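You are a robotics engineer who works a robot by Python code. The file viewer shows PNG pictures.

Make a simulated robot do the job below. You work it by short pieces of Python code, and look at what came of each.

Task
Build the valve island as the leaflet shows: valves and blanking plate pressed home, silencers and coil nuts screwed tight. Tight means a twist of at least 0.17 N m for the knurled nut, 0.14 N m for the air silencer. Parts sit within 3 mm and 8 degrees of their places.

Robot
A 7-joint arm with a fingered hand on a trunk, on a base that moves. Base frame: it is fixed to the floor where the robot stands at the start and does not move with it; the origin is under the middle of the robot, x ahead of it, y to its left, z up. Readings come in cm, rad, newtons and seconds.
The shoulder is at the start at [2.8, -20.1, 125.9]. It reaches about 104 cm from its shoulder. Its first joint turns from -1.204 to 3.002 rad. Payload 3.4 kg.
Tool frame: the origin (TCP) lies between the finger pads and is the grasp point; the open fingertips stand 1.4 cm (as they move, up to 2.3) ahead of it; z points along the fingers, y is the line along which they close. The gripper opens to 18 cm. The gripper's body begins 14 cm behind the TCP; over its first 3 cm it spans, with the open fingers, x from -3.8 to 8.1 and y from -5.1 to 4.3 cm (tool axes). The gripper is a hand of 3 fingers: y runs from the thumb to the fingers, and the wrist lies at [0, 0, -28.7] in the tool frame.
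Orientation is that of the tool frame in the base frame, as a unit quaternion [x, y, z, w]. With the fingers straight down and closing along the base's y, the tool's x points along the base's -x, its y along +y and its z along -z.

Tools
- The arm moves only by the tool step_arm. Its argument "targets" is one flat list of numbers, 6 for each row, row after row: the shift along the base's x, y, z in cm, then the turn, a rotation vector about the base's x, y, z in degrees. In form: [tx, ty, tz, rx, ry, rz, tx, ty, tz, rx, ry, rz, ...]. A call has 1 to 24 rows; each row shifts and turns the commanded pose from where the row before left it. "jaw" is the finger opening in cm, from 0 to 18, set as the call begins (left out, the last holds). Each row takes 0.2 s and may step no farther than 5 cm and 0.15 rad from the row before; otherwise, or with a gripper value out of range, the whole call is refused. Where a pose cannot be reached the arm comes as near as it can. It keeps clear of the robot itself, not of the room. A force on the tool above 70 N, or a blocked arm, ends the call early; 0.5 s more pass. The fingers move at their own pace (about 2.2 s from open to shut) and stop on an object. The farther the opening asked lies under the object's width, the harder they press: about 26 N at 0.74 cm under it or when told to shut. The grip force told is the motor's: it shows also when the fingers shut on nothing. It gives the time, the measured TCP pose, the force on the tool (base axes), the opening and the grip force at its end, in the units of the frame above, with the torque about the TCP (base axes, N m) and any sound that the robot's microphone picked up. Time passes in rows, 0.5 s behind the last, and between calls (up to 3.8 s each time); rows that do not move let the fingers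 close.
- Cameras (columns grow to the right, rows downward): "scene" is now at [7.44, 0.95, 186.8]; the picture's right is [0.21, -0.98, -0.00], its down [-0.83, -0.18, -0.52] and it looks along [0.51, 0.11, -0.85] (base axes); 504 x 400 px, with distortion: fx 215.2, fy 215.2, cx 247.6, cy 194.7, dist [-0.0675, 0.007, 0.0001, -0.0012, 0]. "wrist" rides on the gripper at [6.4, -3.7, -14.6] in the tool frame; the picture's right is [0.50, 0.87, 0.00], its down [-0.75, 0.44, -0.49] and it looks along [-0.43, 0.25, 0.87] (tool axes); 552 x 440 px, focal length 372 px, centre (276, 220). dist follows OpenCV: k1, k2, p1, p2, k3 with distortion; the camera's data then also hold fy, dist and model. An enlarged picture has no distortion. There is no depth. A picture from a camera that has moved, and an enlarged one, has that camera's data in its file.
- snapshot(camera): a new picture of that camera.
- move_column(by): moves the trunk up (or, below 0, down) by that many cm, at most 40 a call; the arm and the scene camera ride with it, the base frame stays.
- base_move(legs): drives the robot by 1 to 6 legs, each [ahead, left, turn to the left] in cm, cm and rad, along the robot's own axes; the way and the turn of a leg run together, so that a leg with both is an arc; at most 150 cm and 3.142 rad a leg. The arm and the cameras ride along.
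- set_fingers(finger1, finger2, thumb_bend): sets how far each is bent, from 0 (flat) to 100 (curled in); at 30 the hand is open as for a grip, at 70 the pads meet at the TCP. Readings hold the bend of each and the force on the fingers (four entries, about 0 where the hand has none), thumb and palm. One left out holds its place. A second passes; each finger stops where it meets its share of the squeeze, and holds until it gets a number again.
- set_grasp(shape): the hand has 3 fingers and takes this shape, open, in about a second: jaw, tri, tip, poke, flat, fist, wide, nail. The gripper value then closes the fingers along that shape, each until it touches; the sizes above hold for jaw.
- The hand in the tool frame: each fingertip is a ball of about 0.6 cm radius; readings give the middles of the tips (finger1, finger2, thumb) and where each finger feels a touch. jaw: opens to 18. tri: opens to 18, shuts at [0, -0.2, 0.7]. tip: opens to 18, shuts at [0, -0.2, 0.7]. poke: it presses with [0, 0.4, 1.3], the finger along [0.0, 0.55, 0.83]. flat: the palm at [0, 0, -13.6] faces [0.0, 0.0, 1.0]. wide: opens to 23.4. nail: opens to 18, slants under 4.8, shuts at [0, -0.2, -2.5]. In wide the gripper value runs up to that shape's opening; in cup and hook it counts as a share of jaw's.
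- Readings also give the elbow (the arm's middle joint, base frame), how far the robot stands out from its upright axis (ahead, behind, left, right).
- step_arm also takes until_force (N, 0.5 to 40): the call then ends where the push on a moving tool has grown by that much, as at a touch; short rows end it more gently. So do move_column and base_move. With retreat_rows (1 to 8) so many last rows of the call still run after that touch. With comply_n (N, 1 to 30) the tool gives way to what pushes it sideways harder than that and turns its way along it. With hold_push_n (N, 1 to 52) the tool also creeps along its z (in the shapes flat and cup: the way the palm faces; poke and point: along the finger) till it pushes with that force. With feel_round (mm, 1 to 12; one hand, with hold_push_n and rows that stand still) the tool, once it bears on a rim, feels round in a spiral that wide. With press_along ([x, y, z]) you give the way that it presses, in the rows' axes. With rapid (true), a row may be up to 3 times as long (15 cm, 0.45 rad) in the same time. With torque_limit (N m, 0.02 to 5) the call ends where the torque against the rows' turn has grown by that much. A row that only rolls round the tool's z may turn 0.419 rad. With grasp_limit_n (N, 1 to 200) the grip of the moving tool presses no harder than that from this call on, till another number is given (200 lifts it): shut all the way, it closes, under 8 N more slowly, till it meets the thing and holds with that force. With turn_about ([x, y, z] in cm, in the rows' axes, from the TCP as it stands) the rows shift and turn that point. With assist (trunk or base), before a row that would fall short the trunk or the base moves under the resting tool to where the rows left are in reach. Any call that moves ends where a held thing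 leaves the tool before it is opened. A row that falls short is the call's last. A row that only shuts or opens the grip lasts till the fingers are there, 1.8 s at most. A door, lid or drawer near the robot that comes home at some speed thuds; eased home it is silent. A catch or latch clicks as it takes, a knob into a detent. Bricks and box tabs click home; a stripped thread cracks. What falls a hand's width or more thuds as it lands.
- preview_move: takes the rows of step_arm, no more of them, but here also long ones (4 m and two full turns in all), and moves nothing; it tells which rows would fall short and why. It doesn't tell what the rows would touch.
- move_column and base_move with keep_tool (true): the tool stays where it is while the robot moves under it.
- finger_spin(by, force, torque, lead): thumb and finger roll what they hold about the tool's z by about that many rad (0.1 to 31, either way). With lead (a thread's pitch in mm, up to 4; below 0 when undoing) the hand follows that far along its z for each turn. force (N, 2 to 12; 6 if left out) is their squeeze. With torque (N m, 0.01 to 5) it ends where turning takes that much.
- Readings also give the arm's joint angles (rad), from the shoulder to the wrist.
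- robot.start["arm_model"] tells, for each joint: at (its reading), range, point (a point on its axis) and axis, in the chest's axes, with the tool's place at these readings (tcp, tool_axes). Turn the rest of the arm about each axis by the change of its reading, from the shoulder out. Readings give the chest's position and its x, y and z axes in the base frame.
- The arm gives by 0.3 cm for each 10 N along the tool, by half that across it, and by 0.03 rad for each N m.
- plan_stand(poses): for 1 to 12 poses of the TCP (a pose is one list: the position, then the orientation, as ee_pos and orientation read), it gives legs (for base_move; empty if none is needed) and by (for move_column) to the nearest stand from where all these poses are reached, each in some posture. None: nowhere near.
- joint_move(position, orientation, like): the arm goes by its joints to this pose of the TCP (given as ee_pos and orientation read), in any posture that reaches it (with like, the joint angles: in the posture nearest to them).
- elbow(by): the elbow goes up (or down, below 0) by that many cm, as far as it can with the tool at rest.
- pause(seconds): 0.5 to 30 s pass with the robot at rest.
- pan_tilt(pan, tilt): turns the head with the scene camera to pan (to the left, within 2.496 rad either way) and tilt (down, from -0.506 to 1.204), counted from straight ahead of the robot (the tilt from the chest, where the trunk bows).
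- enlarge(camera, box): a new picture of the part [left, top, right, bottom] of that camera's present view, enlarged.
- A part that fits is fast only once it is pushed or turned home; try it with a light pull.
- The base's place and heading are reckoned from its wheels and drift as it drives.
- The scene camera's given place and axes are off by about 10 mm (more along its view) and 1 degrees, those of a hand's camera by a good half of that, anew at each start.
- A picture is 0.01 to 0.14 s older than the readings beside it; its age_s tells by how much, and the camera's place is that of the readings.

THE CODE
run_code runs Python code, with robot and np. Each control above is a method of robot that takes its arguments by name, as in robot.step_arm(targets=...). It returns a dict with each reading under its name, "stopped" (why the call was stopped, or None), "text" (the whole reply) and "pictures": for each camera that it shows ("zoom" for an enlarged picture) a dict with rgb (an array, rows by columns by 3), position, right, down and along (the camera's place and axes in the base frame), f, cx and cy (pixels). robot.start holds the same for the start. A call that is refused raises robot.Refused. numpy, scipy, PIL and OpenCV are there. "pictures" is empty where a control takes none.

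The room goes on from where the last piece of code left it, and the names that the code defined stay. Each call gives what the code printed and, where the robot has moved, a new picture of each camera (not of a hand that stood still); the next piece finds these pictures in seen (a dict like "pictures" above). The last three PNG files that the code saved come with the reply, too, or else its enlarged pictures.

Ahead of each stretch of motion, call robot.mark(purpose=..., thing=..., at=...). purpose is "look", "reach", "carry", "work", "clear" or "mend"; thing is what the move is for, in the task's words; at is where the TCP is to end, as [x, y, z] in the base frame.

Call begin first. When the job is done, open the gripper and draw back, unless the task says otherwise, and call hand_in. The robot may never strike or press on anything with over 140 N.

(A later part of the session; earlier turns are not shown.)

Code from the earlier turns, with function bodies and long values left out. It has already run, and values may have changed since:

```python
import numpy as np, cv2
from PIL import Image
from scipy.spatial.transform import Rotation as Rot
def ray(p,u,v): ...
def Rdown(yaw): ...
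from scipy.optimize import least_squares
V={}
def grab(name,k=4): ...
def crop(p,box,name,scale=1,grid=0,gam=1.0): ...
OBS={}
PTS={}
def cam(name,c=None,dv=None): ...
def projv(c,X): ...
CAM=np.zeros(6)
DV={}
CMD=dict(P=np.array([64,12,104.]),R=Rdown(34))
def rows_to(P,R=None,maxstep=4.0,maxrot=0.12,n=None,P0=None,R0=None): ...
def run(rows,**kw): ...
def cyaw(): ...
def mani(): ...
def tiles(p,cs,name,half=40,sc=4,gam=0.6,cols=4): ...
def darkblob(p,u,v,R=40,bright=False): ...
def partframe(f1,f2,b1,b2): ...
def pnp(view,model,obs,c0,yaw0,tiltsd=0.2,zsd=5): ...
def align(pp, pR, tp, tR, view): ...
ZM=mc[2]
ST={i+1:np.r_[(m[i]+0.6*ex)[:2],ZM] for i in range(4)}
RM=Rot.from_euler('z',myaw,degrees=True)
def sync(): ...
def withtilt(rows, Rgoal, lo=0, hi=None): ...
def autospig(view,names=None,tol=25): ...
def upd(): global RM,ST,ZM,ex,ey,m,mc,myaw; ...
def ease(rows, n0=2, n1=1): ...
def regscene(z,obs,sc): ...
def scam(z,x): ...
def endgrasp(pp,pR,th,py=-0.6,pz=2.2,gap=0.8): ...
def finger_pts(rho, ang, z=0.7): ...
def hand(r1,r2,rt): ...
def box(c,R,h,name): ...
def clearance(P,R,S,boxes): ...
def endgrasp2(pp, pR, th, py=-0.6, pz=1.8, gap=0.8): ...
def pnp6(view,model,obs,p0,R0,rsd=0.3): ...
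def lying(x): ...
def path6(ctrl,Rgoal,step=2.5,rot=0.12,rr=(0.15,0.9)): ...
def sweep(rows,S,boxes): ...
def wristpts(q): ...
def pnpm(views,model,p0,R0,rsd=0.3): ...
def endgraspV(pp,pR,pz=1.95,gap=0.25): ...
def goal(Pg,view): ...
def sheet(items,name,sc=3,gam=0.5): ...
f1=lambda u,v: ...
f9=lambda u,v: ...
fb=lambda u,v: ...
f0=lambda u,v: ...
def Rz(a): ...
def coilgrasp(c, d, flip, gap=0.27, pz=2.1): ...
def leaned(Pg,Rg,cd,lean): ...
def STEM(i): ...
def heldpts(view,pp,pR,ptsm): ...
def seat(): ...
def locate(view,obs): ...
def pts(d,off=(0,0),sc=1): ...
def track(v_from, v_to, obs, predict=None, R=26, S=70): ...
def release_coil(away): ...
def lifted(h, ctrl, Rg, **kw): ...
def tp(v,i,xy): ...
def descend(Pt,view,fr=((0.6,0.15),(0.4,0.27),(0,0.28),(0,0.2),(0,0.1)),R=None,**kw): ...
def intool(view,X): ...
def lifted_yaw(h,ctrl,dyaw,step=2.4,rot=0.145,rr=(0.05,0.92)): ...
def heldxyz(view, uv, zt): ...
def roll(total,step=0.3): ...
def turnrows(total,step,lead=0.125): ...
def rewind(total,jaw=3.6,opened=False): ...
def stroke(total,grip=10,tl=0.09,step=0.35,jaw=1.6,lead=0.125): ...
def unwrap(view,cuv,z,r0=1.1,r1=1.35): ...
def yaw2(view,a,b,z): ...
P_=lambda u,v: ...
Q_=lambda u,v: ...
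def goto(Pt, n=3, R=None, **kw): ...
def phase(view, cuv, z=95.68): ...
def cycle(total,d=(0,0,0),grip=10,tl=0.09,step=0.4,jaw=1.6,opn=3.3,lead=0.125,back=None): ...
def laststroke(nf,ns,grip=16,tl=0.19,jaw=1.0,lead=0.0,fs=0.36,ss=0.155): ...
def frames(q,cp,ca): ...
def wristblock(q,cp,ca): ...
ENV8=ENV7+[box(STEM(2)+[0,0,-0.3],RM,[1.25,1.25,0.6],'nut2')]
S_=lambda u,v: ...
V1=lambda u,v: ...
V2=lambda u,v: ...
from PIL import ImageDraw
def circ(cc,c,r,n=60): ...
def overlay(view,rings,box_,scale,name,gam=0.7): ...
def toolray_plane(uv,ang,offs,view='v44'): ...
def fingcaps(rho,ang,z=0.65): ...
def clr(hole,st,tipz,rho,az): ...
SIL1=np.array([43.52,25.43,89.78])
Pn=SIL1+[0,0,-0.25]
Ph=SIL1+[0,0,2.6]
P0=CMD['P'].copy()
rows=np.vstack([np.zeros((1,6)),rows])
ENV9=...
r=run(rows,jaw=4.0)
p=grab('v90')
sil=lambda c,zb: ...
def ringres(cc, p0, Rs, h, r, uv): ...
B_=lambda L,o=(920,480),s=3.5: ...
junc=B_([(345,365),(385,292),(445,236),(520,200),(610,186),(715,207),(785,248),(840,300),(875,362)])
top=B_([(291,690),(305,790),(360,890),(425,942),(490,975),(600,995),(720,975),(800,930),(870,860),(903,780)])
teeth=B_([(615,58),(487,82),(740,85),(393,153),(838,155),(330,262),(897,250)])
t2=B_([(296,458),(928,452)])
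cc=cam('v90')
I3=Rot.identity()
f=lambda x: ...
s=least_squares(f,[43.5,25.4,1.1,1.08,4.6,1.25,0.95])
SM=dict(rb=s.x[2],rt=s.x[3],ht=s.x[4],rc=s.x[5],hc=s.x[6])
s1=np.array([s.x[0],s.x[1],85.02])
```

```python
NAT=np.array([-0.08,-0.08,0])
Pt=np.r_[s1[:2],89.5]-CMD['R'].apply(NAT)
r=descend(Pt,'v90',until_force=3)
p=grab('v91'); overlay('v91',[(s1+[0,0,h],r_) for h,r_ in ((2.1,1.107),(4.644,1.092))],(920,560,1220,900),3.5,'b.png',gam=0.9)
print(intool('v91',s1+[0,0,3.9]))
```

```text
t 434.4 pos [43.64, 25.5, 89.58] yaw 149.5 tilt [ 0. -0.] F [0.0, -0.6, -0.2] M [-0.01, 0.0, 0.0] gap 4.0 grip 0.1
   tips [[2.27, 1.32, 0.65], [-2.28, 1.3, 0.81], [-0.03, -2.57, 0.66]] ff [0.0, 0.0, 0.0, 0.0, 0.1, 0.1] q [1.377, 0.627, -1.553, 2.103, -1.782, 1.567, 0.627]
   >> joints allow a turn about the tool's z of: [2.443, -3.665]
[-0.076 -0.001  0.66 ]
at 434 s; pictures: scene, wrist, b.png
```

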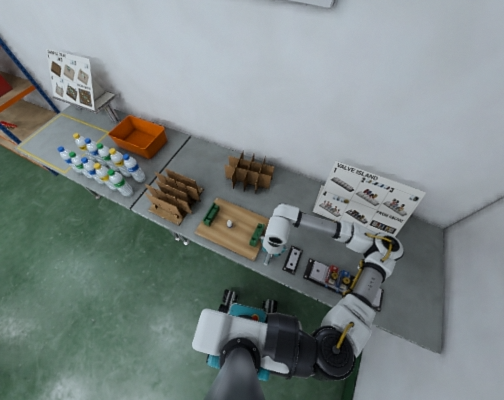

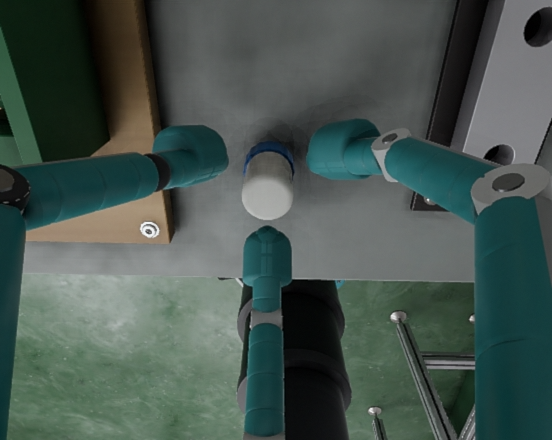

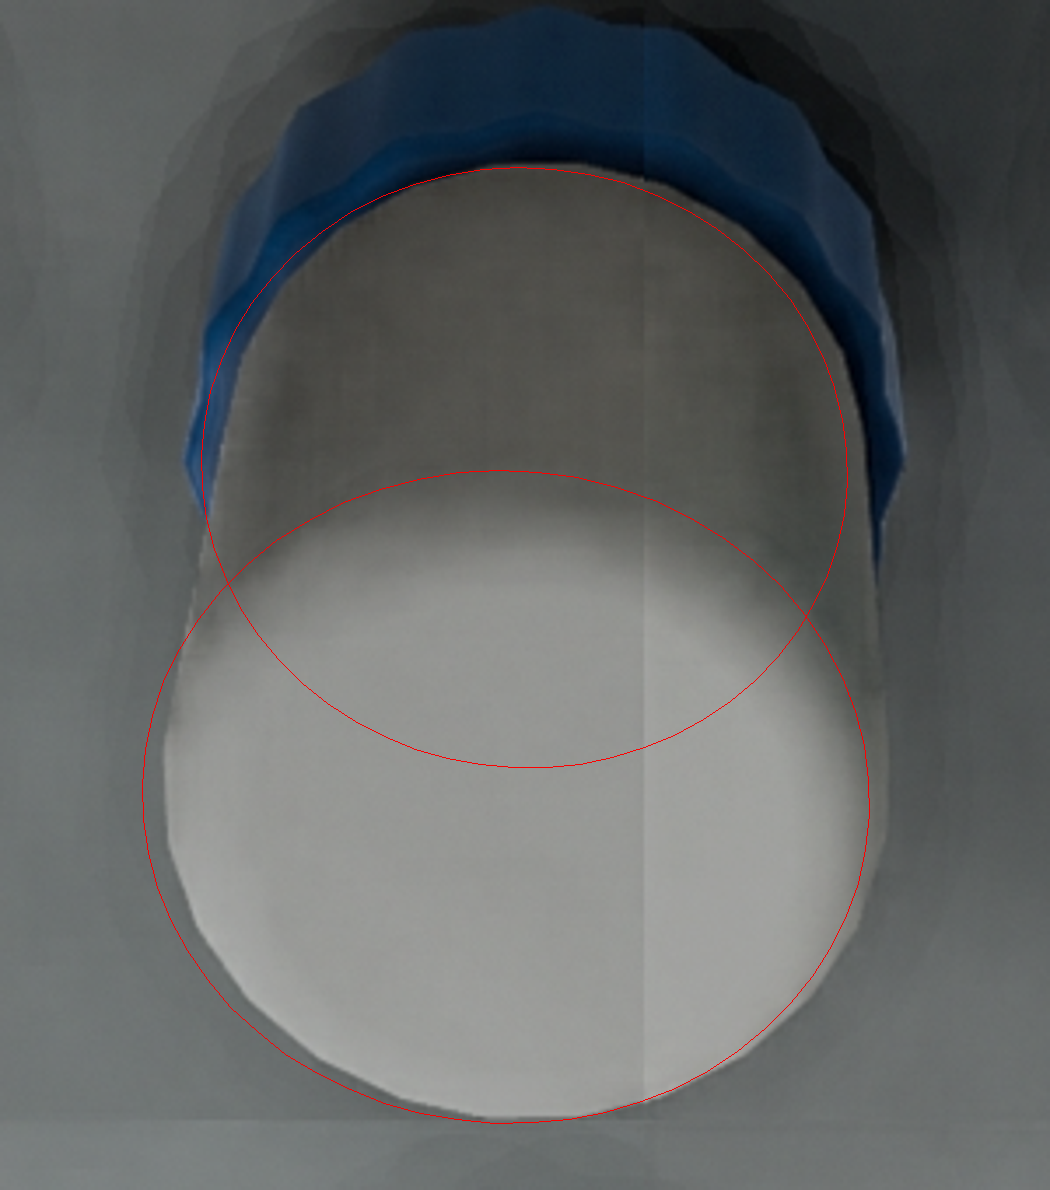

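```python
from scipy.ndimage import gaussian_filter1d
def edgepts(view,p0,Rs,h,r,angs,kind,span=0.16):
    cc=cam(view); img=cv2.GaussianBlur(V[view]['rgb'].astype(np.float32),(0,0),0.8); c=np.array(p0)+Rs.apply([0,0,h])
    v=Rs.inv().apply(cc['position']-c); a0=np.arctan2(v[1],v[0]); out=[]
    rr=np.linspace(r-span,r+span,65)
    for a in np.radians(angs)+a0:
        uv=projv(cc,c+Rs.apply(np.c_[rr*np.cos(a),rr*np.sin(a),0*rr])).astype(np.float32)
        s=cv2.remap(img,uv[None,:,0],uv[None,:,1],cv2.INTER_LINEAR)[0]
        if kind=='blue': g=gaussian_filter1d(-s[:,0]+0.5*s[:,2],1.5,order=1)
        else: g=gaussian_filter1d(-s[:,0],1.5,order=1)
        i=int(np.argmax(g))
        if 2<i<62 and g[i]>0.8: out.append(tuple(uv[i]))
    return out
def silfit(view,p0,Rs,fix_tilt=False,zsd=0.05,it=3,show=None,ja=np.arange(-66,67,4),ta=np.arange(110,251,4)):
    p0=np.array(p0,float); z0=p0[2]; cc=cam(view); x=np.r_[p0,0,0]
    for k in range(it):
        Rk=Rot.from_rotvec([x[3],x[4],0])*Rs; sp=0.22 if k==0 else 0.08
        J=edgepts(view,x[:3],Rk,2.1,SM['rb'],ja,'blue',sp); T=edgepts(view,x[:3],Rk,SM['ht'],SM['rt'],ta,'white',sp)
        def f(x):
            R_=Rot.from_rotvec([x[3],x[4],0])*Rs
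            return np.r_[ringres(cc,x[:3],R_,2.1,SM['rb'],J)/0.008,ringres(cc,x[:3],R_,SM['ht'],SM['rt'],T)/0.008,(x[2]-z0)/zsd,x[3:]/(1e-5 if fix_tilt else 0.1)]
        s=least_squares(f,x,loss='soft_l1'); x=s.x
    Rk=Rot.from_rotvec([x[3],x[4],0])*Rs; sd=np.sqrt(np.diag(np.linalg.inv(s.jac.T@s.jac)))
    print('stub end',x[:3],'axis tilt',np.degrees(Rk.apply([0,0,1.])[:2]),'n',len(J),len(T),'rms',round(float(np.median(np.abs(s.fun)))*0.008,4),'sd',np.round(sd[:3],3),np.round(np.degrees(sd[3:]),2))
    if show:
        u=projv(cc,x[:3]+Rk.apply([0,0,3]))[0]; l,t=int(u[0])-150,int(u[1])-170
        im=Image.fromarray(V[view]['rgb']).crop((l,t,l+300,t+350)).resize((900,1050),Image.BICUBIC); d=ImageDraw.Draw(im)
        for q in J+T: d.ellipse([(q[0]+.5-l)*3-2,(q[1]+.5-t)*3-2,(q[0]+.5-l)*3+2,(q[1]+.5-t)*3+2],fill=(255,255,0))
        a=np.linspace(0,2*np.pi,60)
        for h,r_ in ((2.1,SM['rb']),(SM['ht'],SM['rt']),(SM['hc'],SM['rc']),(0,0.6)): d.line([tuple(q) for q in (projv(cc,x[:3]+Rk.apply(np.c_[r_*np.cos(a),r_*np.sin(a),h+0*a]))+.5-[l,t])*3],fill=(255,0,0),width=1)
        im.save(show)
    return x[:3],Rk
silfit('v90',s1,I3); sA,RA=silfit('v91',s1,I3)
r=run([[0]*6]*2,jaw=1.3,grasp_limit_n=4)
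r=run([[0]*6]*2,jaw=1.3,grasp_limit_n=9)
p=grab('v92'); sB,RB=silfit('v92',sA,I3,show='a.png'); crop(p,(700,400,1500,1100),'b.png',1.2)
```

```text
stub end [43.568 25.538 84.941] axis tilt [-0.276  0.169] n 34 36 rms 0.0026 sd [0.005 0.006 0.085] [0.11 0.55]
stub end [43.581 25.471 84.933] axis tilt [-0.409  0.24 ] n 34 36 rms 0.0026 sd [0.006 0.007 0.092] [0.12 0.82]
t 435.6 pos [43.62, 25.47, 89.57] yaw 149.5 tilt [ 0. -0.] F [-0.1, 0.3, -0.2] M [-0.03, -0.02, 0.01] gap 2.02 grip 3.9
   tips [[1.47, 0.72, 0.67], [-1.3, 0.85, 0.67], [-0.05, -1.44, 0.65]] ff [3.2, 2.8, 0.1, 0.1, 3.2, 0.0] q [1.377, 0.627, -1.553, 2.105, -1.782, 1.567, 0.628]
   >> mean force: [-0.11, -0.01, 0.08]
   >> touch: [[0.96, 0.6, 0.72], [-0.87, 0.6, 0.69], [0.05, -0.99, 0.72]]
   >> joints allow a turn about the tool's z of: [2.443, -3.665]
t 436.1 pos [43.62, 25.47, 89.57] yaw 149.5 tilt [ 0. -0.] F [-0.2, 0.1, -0.6] M [0.02, -0.01, 0.02] gap 2.07 grip 8.8
   tips [[1.26, 0.82, 0.7], [-1.34, 0.83, 0.53], [-0.02, -1.35, 0.65]] ff [7.3, 7.1, 0.1, 0.1, 7.5, 0.1] q [1.377, 0.627, -1.553, 2.105, -1.782, 1.567, 0.628]
   >> mean force: [-0.14, -0.02, -0.44]
   >> touch: [[1.06, 0.52, 0.61], [-0.86, 0.6, 0.61], [0.0, -0.91, 0.58]]
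   >> joints allow a turn about the tool's z of: [2.443, -3.665]
stub end [43.481 25.498 84.909] axis tilt [ 0.022 -1.762] n 27 36 rms 0.0023 sd [0.006 0.009 0.053] [0.14 0.46]
at 436 s; pictures: scene, wrist, a.png, b.png
```

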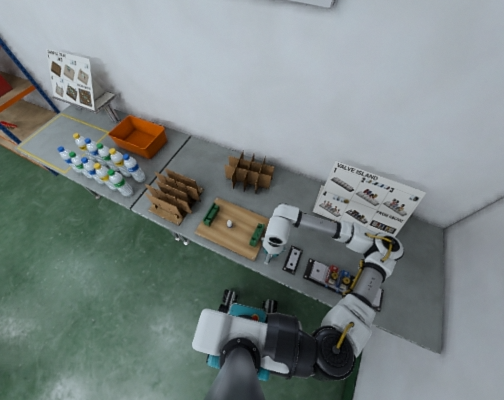

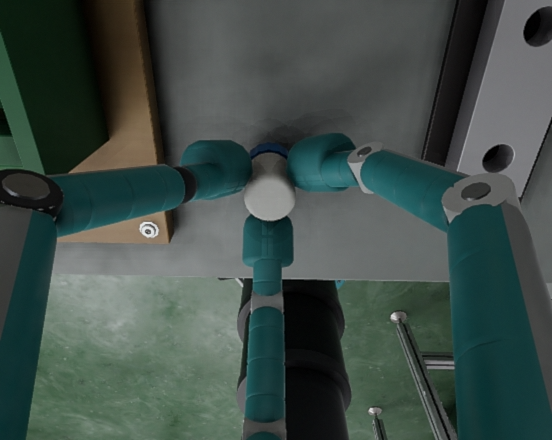

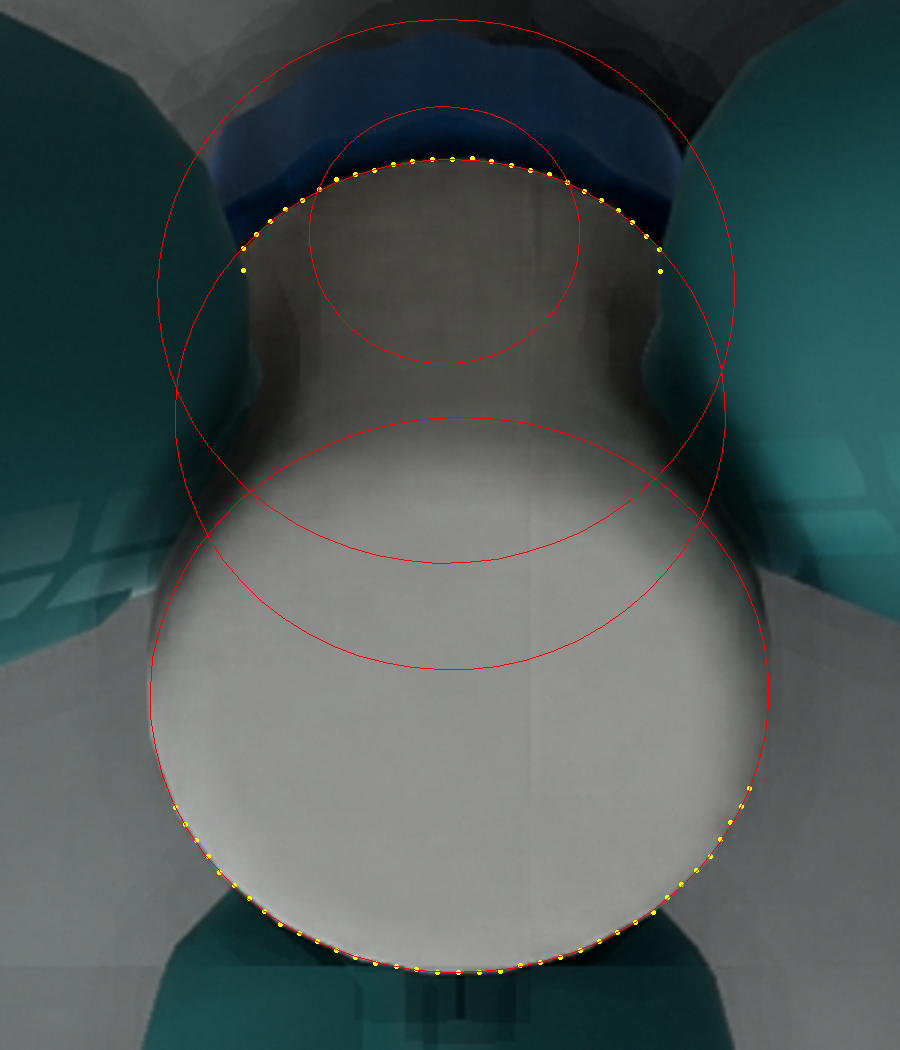

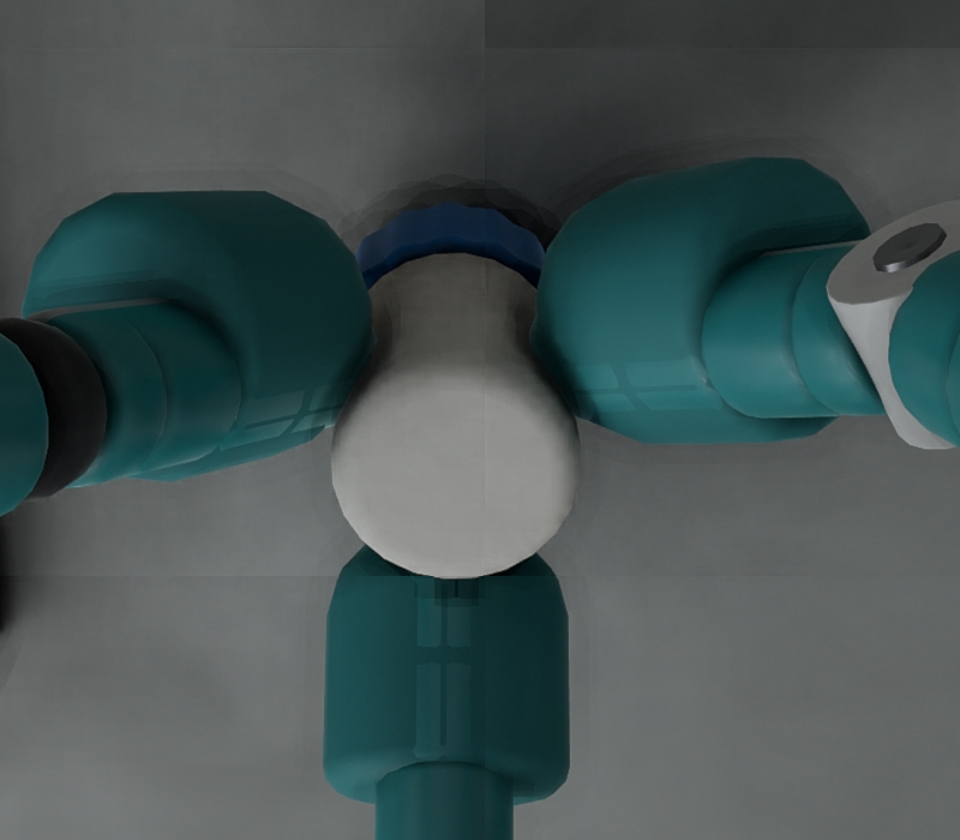

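```python
E={}
for v,(p0_,R0_) in {'v90':silfit('v90',s1,I3),'v91':(sA,RA)}.items():
    E[v]=(edgepts(v,p0_,R0_,2.1,SM['rb'],np.arange(-66,67,4),'blue',0.08),edgepts(v,p0_,R0_,SM['ht'],SM['rt'],np.arange(110,251,4),'white',0.08))
def f(x):
    o_=[]
    for i,v in enumerate(E):
        p0_=[x[3+2*i],x[4+2*i],85.02]; o_+=[ringres(cam(v),p0_,I3,2.1,x[0],E[v][0]),ringres(cam(v),p0_,I3,x[2],x[1],E[v][1])]
    return np.concatenate(o_)/0.008
s=least_squares(f,[1.1,1.09,4.64,43.57,25.54,43.57,25.5],loss='soft_l1'); print(s.x); SM.update(rb=s.x[0],rt=s.x[1],ht=s.x[2])
sA,RA=silfit('v91',np.r_[s.x[5:7],85.02],I3,zsd=0.02); sB,RB=silfit('v92',np.r_[sB[:2],85.03],I3,zsd=0.02,ja=np.arange(-48,49,3))
sync()
dy=262-cyaw()
Rup=Rot.align_vectors([[0,0,1]],[RB.apply([0,0,1.])])[0]
Rg=Rz(dy)*Rup*CMD['R']; st_t=intool('v92',sB); print('stub in tool',st_t)
HR=np.r_[PTS['holeR'][:2],ZM]; Pg=HR+[0,0,0.7]-Rg.apply(st_t); print(Pg)
P0=CMD['P'].copy()
rows=lifted(1.5,[P0+[0,0,13],[53,12,106],[50,-20,109],Pg+[0,0,9],Pg],Rg,step=3.3,rot=0.13,rr=(0.05,0.8))
ax_t=Rot.from_quat(V['v92']['Q']).inv().apply(RB.apply([0,0,1.]))
SILP=[(st_t+h*ax_t,r_,'held') for h,r_ in ((0.6,0.6),(1.5,1.3),(2.5,1.2),(3.7,1.15))]
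def caps(rho):
    S=[]
    for a,nm in ((30,'f1'),(150,'f2'),(270,'th')):
        t,d,p_=fingcaps(rho,a); S+=[(t+(d-t)*s_,0.68,nm) for s_ in np.linspace(0,1,9)]+[(d+(p_-d)*s_,0.8,nm) for s_ in np.linspace(0,1,8)]
    return S+hand(rho,rho,rho)[-5:]
sw=sweep(rows,caps(1.75)+SILP,ENV9); print(len(rows),sw)
print(robot.preview_move(targets=[float(x) for x in rows[:24].ravel()])['text'])
```

```text
stub end [43.568 25.538 84.941] axis tilt [-0.276  0.169] n 34 36 rms 0.0026 sd [0.005 0.006 0.085] [0.11 0.55]
[ 1.101  1.077  4.675 43.585 25.546 43.603 25.482]
stub end [43.596 25.469 85.017] axis tilt [0.093 0.233] n 34 36 rms 0.0025 sd [0.005 0.006 0.02 ] [0.11 0.19]
stub end [43.497 25.489 85.03 ] axis tilt [ 0.81  -1.675] n 33 36 rms 0.0025 sd [0.005 0.008 0.02 ] [0.13 0.18]
stub in tool [-0.116  0.046  4.54 ]
[ 44.675 -23.77   93.791]
23 {'manifold': (0.63, 'held', 22), 'blank': (7.39, 'f1', 22), 'holder': (8.86, 'held', 2), 'bstem': (6.26, 'held', 14), 'bblock': (7.64, 'held', 15), 'rstem': (6.36, 'held', 12), 'rblock': (7.85, 'held', 12), 'coil1': (6.74, 'held', 12), 'coil2': (6.52, 'held', 15), 'coil4': (1.65, 'f1', 22), 'nut1': (5.71, 'held', 12), 'nut2': (5.55, 'held', 15), 'nut3': (1.83, 'f1', 22), 'yellow': (1.9, 'f1', 22), 'greenR': (5.5, 'th', 2), 'greenL': (28.74, 'th', 2)}
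every row is in reach
fingertips at the last pose, as now bent (base frame): [[45.6, -22.7, 93.1], [45.3, -25.3, 93.1], [43.3, -23.7, 93.1]]
at 436 s; pictures: scene, wrist
```

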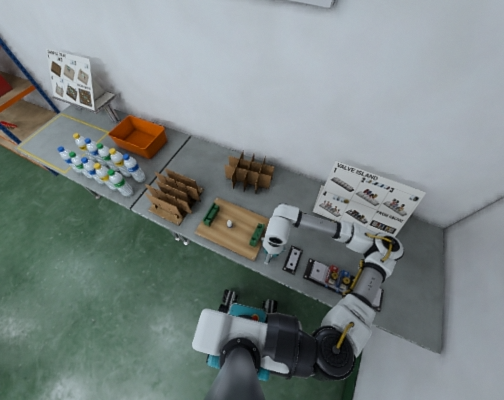

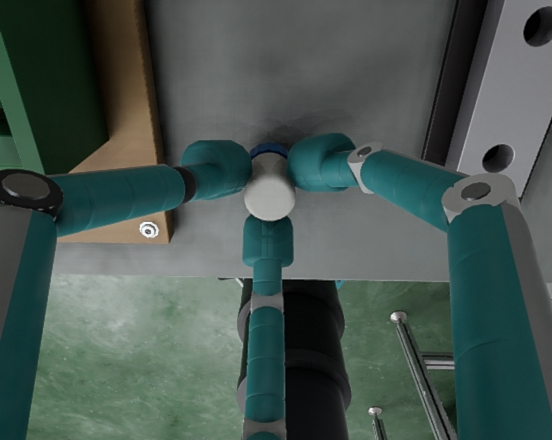

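```python
robot.mark(purpose='carry',thing='air silencer',at=[float(x) for x in Pg])
r=run(rows); print(r['elbow'])
p=grab('v93'); crop(p,(400,0,1900,1300),'b.png',1,gam=0.7)
def held_pose(view,vref,p_,R_):
    # pose in this view of a part that has not moved in the hand since vref
    def T(v): dv=DV.get(v,np.zeros(6)); return V[v]['P']+dv[3:],Rot.from_rotvec(dv[:3])*Rot.from_quat(V[v]['Q'])
    (Pa,Ra),(Pb,Rb)=T(vref),T(view); dR=Rb*Ra.inv(); return Pb+dR.apply(p_-Pa),dR*R_
for k in ['Yscrew','Ybtn','Yb1','Yf1','Y0f1','Y0b1','Kk_screw','holeR','cRB','cRF','scRB','scRF']:
    print(k,np.round(projv(cam('v93'),PTS[k])[0]-[400,0]))
```

```text
t 441.4 pos [44.63, -23.93, 94.03] yaw -98.0 tilt [0.96 0.99] F [-0.2, -0.6, -0.1] M [-0.01, -0.01, 0.01] gap 2.02 grip 8.7
   tips [[1.26, 0.82, 0.7], [-1.25, 0.78, 0.7], [-0.02, -1.35, 0.65]] ff [8.1, 7.7, 0.0, 0.1, 7.3, 0.0] q [1.501, 1.965, -1.6, 1.979, -1.576, 1.429, -2.796]
   >> touch: [[1.1, 0.6, 0.72], [-0.89, 0.6, 0.73], [0.01, -1.01, 0.54]]
   >> joints allow a turn about the tool's z of: [5.76, -0.175]
[9.97, -34.22, 127.52]
Yscrew [1156.  357.]
Ybtn [1021.  291.]
Yb1 [1152.  519.]
Yf1 [519. 217.]
Y0f1 [541. 192.]
Y0b1 [1068.  438.]
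Kk_screw [1292. -199.]
holeR [685. 616.]
cRB [856. 842.]
cRF [374. 656.]
scRB [810. 844.]
scRF [362. 674.]
at 441 s; pictures: scene, wrist, b.png
```

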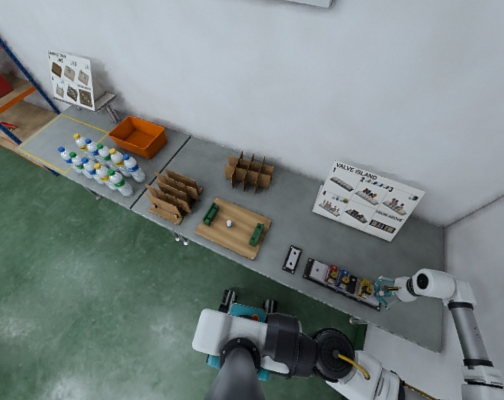

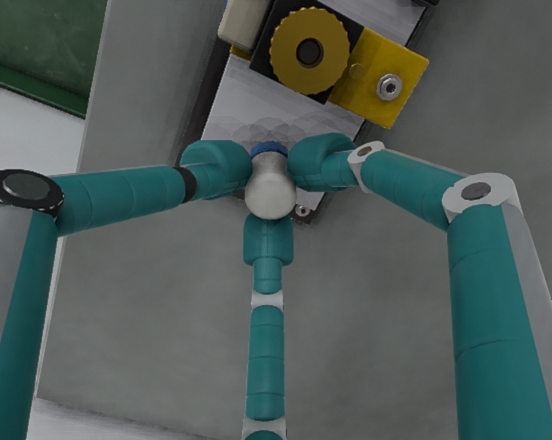

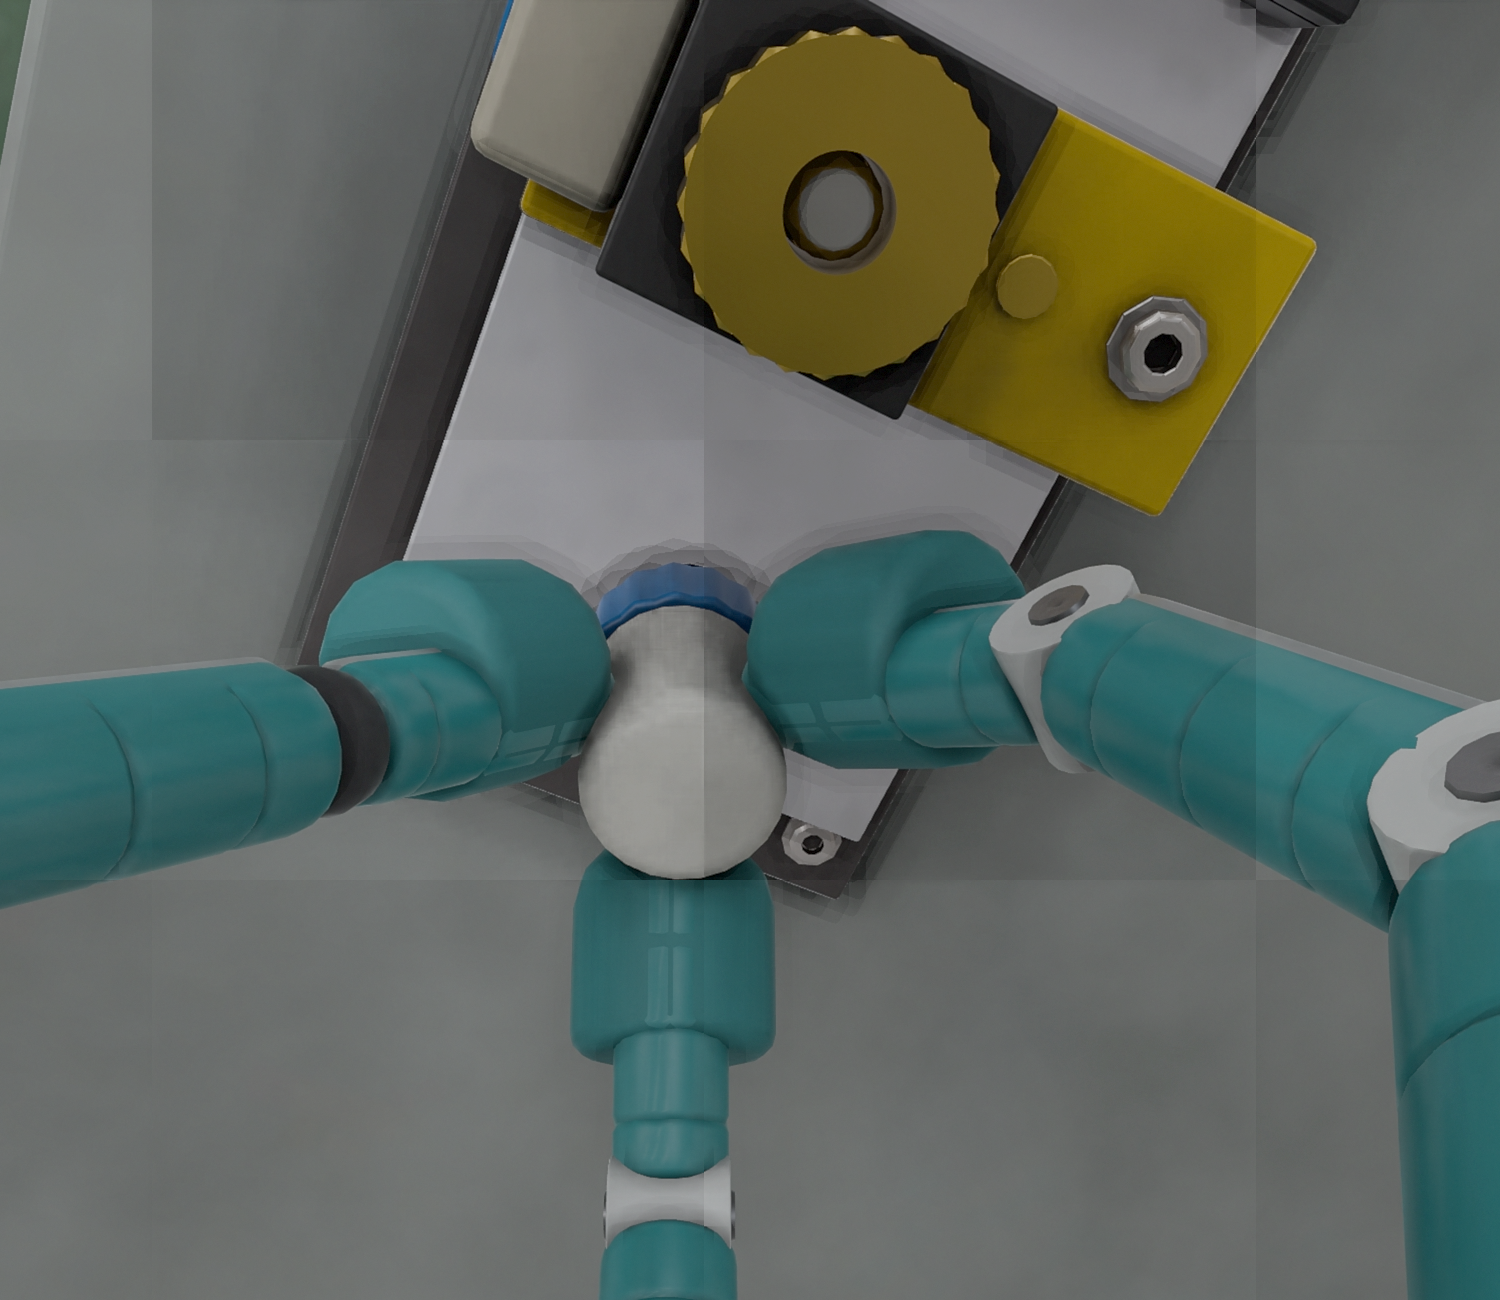

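```python
def locate2(view,obs,lines,wl=1.0,soft=()):
    X=np.array([PTS[k] for k in obs]); uv=np.array(list(obs.values())); w=np.array([[4.0 if k[0] in soft else 1.5] for k in obs])
    def f(x):
        cc=cam(view,CAM,x); o_=[((projv(cc,X)-uv)/w).ravel()]
        for (ka,kb),qs in lines:
            # distance of the pixel from the plane through the camera and the edge
            n=np.cross(PTS[ka]-cc['position'],PTS[kb]-cc['position']); n/=np.linalg.norm(n)
            o_.append([ray(cc,*q)[1]@n*cc['f']/1.5*wl for q in qs])
        return np.r_[np.concatenate(o_),x/np.array([.003]*3+[.1]*3)]
    s=least_squares(f,np.zeros(6)); DV[view]=s.x; n=len(obs)*2
    print('dv',np.round(s.x[:3]*1000,1),s.x[3:],dict(zip(obs,np.round(s.fun[:n].reshape(-1,2)*w,1).tolist())),np.round(s.fun[n:-6]*1.5,1))
o=pts({'Yscrew':(1163,354),'Ybtn':(1028,287),'Yb1':(1159,517),'Yb2':(1319,243),'Yf1':(520,212),'Ystem':(838,208),'cRB':(859,842),'scRB':(812,843)},(400,0),1)
L=[(('cRF','cLF'),[(400+519,224),(400+404,560)]),(('cRB','cLB'),[(400+1058,478),(400+1012,560),(400+1298,30),(400+1217,185),(400+898,770)])]
locate2('v93',o,L,soft=('Y',)); OBS['v93']=o
g=held_pose('v93','v92',sB,RB); print('if unmoved',g[0],np.degrees(g[1].apply([0,0,1.])[:2]))
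sC,RC=silfit('v93',*g,zsd=0.02,ja=np.arange(-48,49,3),show='a.png'); print(HR-sC)
crop(V['v93'],(1020,520,1160,620),'b.png',7,gam=0.7)
```

```text
dv [-1.8 -2.1 -0.8] [ 0.006 -0.067 -0.152] {'Yscrew': [-0.4, -1.9], 'Ybtn': [-1.6, -1.7], 'Yb1': [-0.8, -0.3], 'Yb2': [-0.8, 0.2], 'Yf1': [-1.4, -0.9], 'Ystem': [-1.5, -0.6], 'cRB': [-0.4, 0.0], 'scRB': [-0.1, 0.6]} [-1.4 -1.   1.2  0.  -1.6  0.8  0.2]
if unmoved [ 44.751 -24.048  89.338] [0.155 0.501]
stub end [ 44.654 -23.74   89.342] axis tilt [ 1.149 -1.459] n 33 36 rms 0.0025 sd [0.008 0.006 0.021] [0.19 0.14]
[ 0.149 -0.041 -0.791]
at 441 s; pictures: a.png, b.png
```

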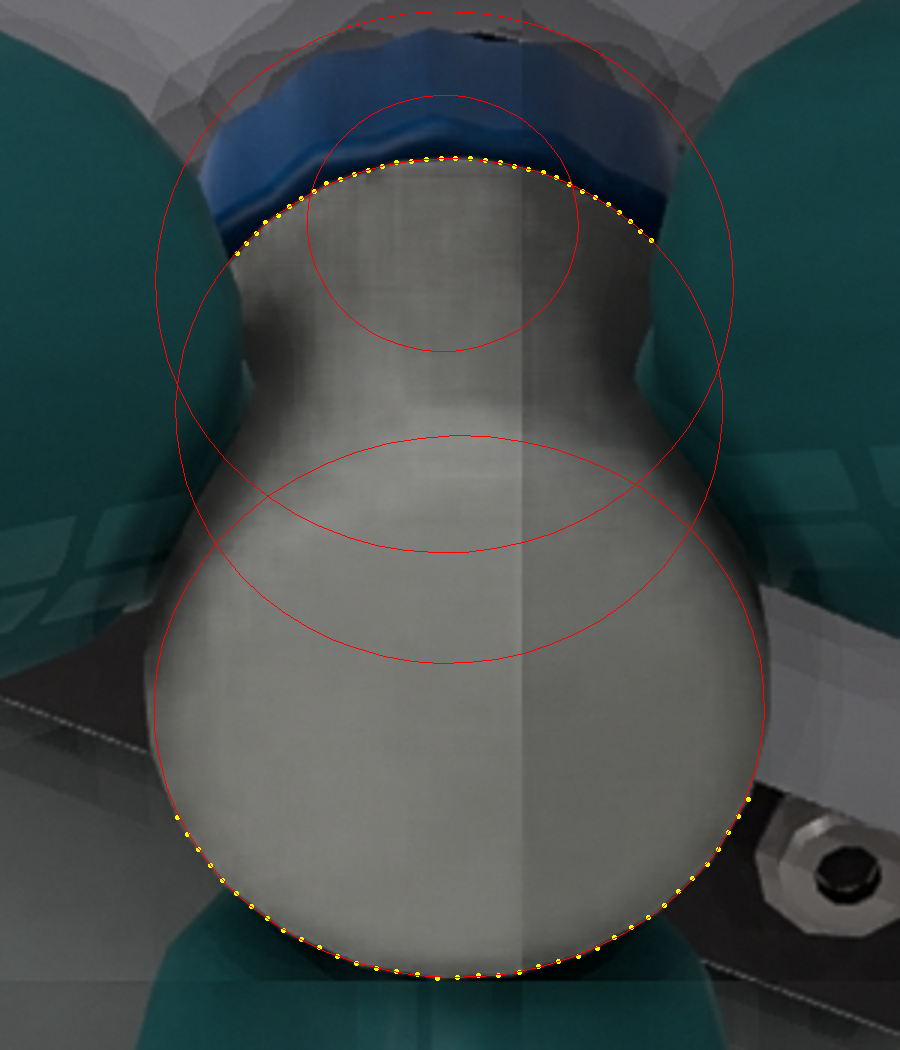

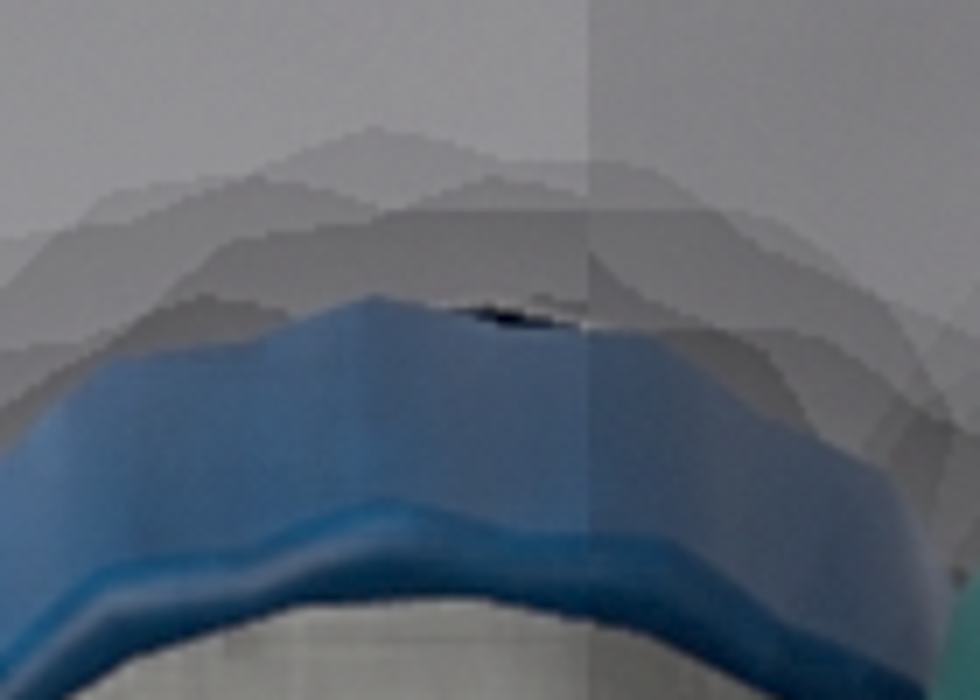

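```python
Rup=Rot.align_vectors([[0,0,1]],[RC.apply([0,0,1.])])[0]
Pg,Rg=align(sC,RC,HR+[0,0,0.3],Rup*RC,'v93'); print(Pg-CMD['P'])
r=run(rows_to(Pg,Rg,n=2),until_force=3)
p=grab('v94'); o2=track('v93','v94',OBS['v93'],predict=True); OBS['v94']=o2; locate2('v94',o2,[],soft=('Y',))
g=held_pose('v94','v93',sC,RC); sD,RD=silfit('v94',*g,zsd=0.02,ja=np.arange(-48,49,3)); print(HR-sD)
crop(p,(700,400,1500,1100),'a.png',1.0)
```

```text
[ 0.058  0.074 -0.487]
t 442.2 pos [44.6, -23.85, 93.43] yaw -97.9 tilt [ 2.1  -0.15] F [0.6, 0.2, 0.3] M [-0.03, -0.03, 0.01] gap 2.02 grip 8.7
   tips [[1.26, 0.82, 0.7], [-1.25, 0.78, 0.7], [-0.02, -1.35, 0.65]] ff [8.1, 7.7, 0.1, 0.0, 7.3, 0.0] q [1.496, 1.972, -1.609, 2.002, -1.606, 1.4, -2.777]
   >> touch: [[0.97, 0.61, 0.74], [-0.92, 0.54, 0.73], [0.05, -1.01, 0.62]]
   >> joints allow a turn about the tool's z of: [5.76, -0.175]
dv [-1.2 -0.4  0.6] [-0.092  0.153  0.017] {'Yscrew': [0.5, -2.8], 'Ybtn': [0.4, -2.0], 'Yb1': [-0.2, -0.7], 'Yb2': [0.3, -0.0], 'Yf1': [1.3, -0.5], 'Ystem': [-1.2, 0.6], 'cRB': [-0.1, 0.2], 'scRB': [-0.2, 0.5]} []
stub end [ 44.773 -23.799  88.91 ] axis tilt [0.426 0.744] n 26 33 rms 0.0034 sd [0.022 0.008 0.02 ] [0.19 0.31]
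[ 0.029  0.017 -0.359]
at 442 s; pictures: scene, wrist, a.png
```

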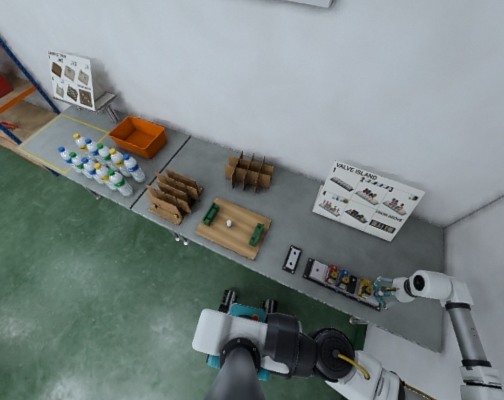

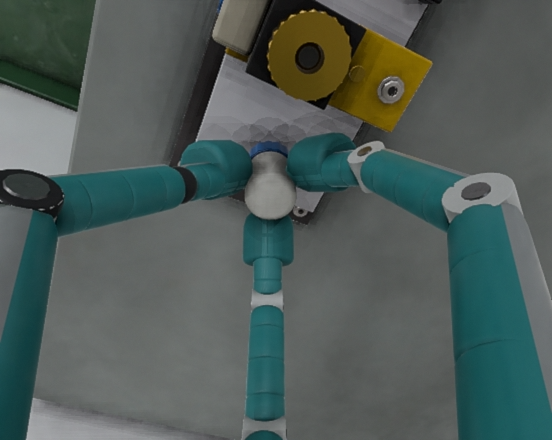

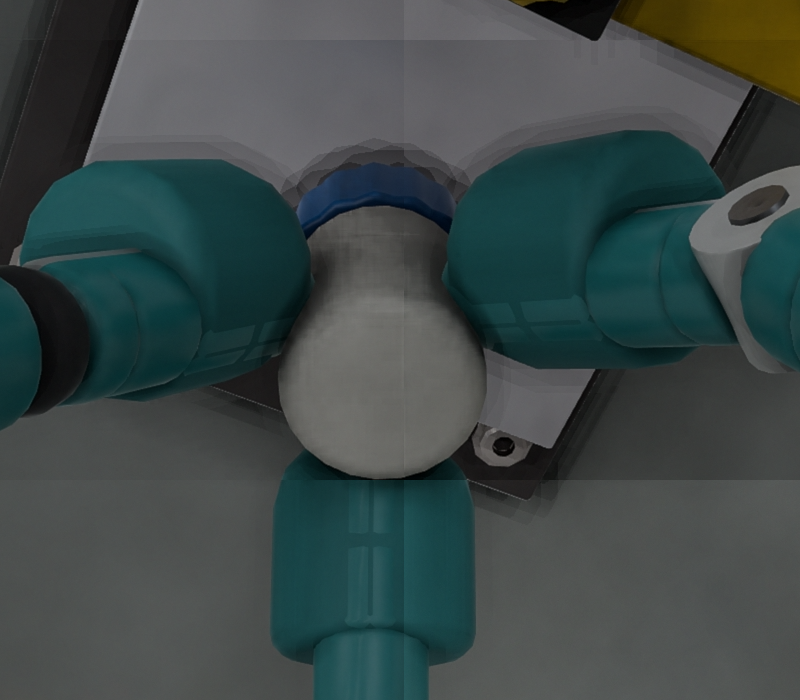

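```python
robot.mark(purpose='work',thing='air silencer',at=[44.7,-23.8,92.6])
r=run([[0.02,0.01,-0.15,0,0,0]]+[[0,0,-0.15,0,0,0]]*8,until_force=3)
p=grab('v95'); o2=track('v94','v95',OBS['v94'],predict=True); OBS['v95']=o2; locate2('v95',o2,[],soft=('Y',))
g=held_pose('v95','v94',sD,RD); sE,RE=silfit('v95',*g,zsd=0.03,ja=np.arange(-48,49,3),show='a.png'); print(HR-sE)
```

```text
t 444.1 pos [44.64, -23.82, 92.77] yaw -98.0 tilt [ 2.03 -0.06] F [-0.1, 0.2, 0.1] M [0.01, 0.02, 0.01] gap 1.87 grip 8.9
   tips [[1.26, 0.82, 0.7], [-1.25, 0.78, 0.7], [0.02, -1.38, 0.72]] ff [8.4, 7.6, 0.1, 0.1, 7.4, 0.0] q [1.484, 1.967, -1.621, 1.998, -1.611, 1.377, -2.775]
   >> touch: [[0.98, 0.56, 0.67], [-0.89, 0.57, 0.72], [-0.02, -0.99, 0.65]]
   >> joints allow a turn about the tool's z of: [5.76, -0.175]
   >> stopped in row 7: the force on the tool changed by as much as was asked; the commanded pose now lies on the row's line, as far along as the tool got
   stopped: stopped in row 7: the force on the tool changed by as much as was asked; the commanded pose now lies on the row's line, as far along as the tool got
dv [-0.6  0.9 -0.1] [-0.08  -0.035 -0.031] {'Yscrew': [-0.4, -3.2], 'Ybtn': [-0.6, -0.2], 'Yb1': [-1.1, -0.8], 'Yb2': [-0.4, 0.2], 'Yf1': [0.3, -0.8], 'Ystem': [1.5, 2.2], 'cRB': [-0.1, 0.3], 'scRB': [-0.2, 0.1]} []
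stub end [ 44.78  -23.743  88.199] axis tilt [ 0.162 -0.208] n 33 32 rms 0.0023 sd [0.009 0.006 0.03 ] [0.26 0.17]
[ 0.022 -0.038  0.352]
at 444 s; pictures: scene, wrist, a.png
```

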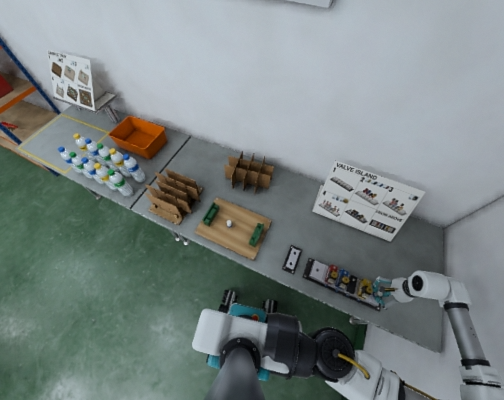

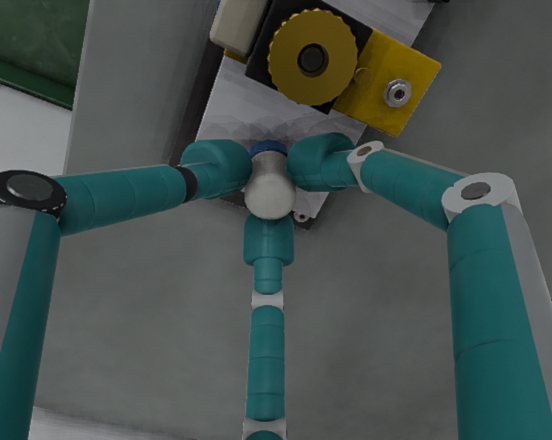

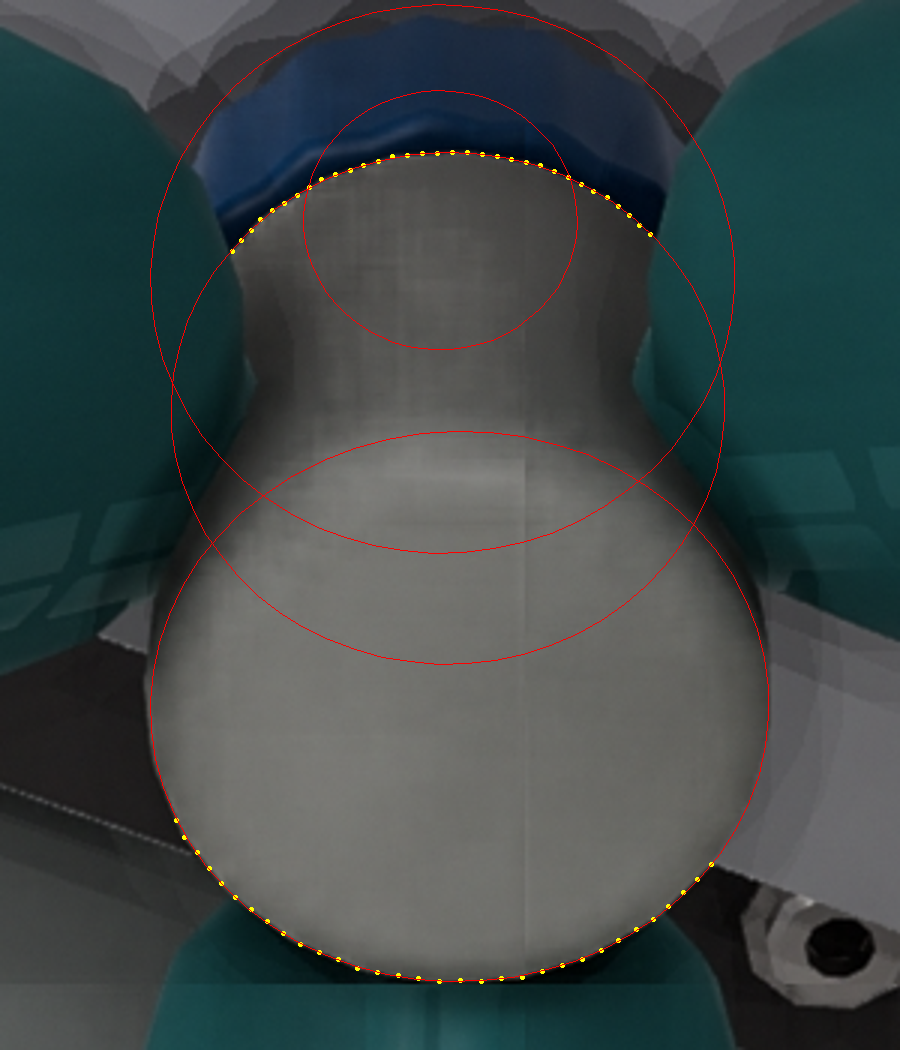

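```python
import inspect
Image.fromarray(V['v95']['rgb']).resize((1104,880)).save('a.png')
for tipz in (91.4,91.2,91.0,90.8):
    print(tipz,[ (az,round(clr(HR,3,tipz,1.5,az),2)) for az in range(40,170,10)])
z=robot.enlarge(camera='scene',box=[250,150,450,310])['pictures']['zoom']; Image.fromarray(z['rgb']).save('b.png')
print(SM)
```

```text
91.4 [(40, np.float64(5.93)), (50, np.float64(5.46)), (60, np.float64(4.94)), (70, np.float64(4.44)), (80, np.float64(4.15)), (90, np.float64(4.0)), (100, np.float64(4.01)), (110, np.float64(4.28)), (120, np.float64(4.75)), (130, np.float64(5.23)), (140, np.float64(5.85)), (150, np.float64(6.55)), (160, np.float64(7.29))]
91.2 [(40, np.float64(5.88)), (50, np.float64(5.4)), (60, np.float64(4.9)), (70, np.float64(4.39)), (80, np.float64(4.09)), (90, np.float64(3.95)), (100, np.float64(3.96)), (110, np.float64(4.22)), (120, np.float64(4.7)), (130, np.float64(5.19)), (140, np.float64(5.81)), (150, np.float64(6.53)), (160, np.float64(7.28))]
91.0 [(40, np.float64(5.83)), (50, np.float64(5.34)), (60, np.float64(4.86)), (70, np.float64(4.34)), (80, np.float64(4.03)), (90, np.float64(3.9)), (100, np.float64(3.9)), (110, np.float64(4.18)), (120, np.float64(4.65)), (130, np.float64(5.15)), (140, np.float64(5.79)), (150, np.float64(6.51)), (160, np.float64(7.27))]
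90.8 [(40, np.float64(5.79)), (50, np.float64(5.3)), (60, np.float64(4.82)), (70, np.float64(4.3)), (80, np.float64(3.98)), (90, np.float64(3.84)), (100, np.float64(3.84)), (110, np.float64(4.12)), (120, np.float64(4.61)), (130, np.float64(5.11)), (140, np.float64(5.76)), (150, np.float64(6.49)), (160, np.float64(7.27))]
{'rb': np.float64(1.1009780016803183), 'rt': np.float64(1.0772727573925822), 'ht': np.float64(4.674868526380901), 'rc': np.float64(1.236746047456572), 'hc': np.float64(0.7596450315934277)}
at 444 s; pictures: a.png, b.png
```

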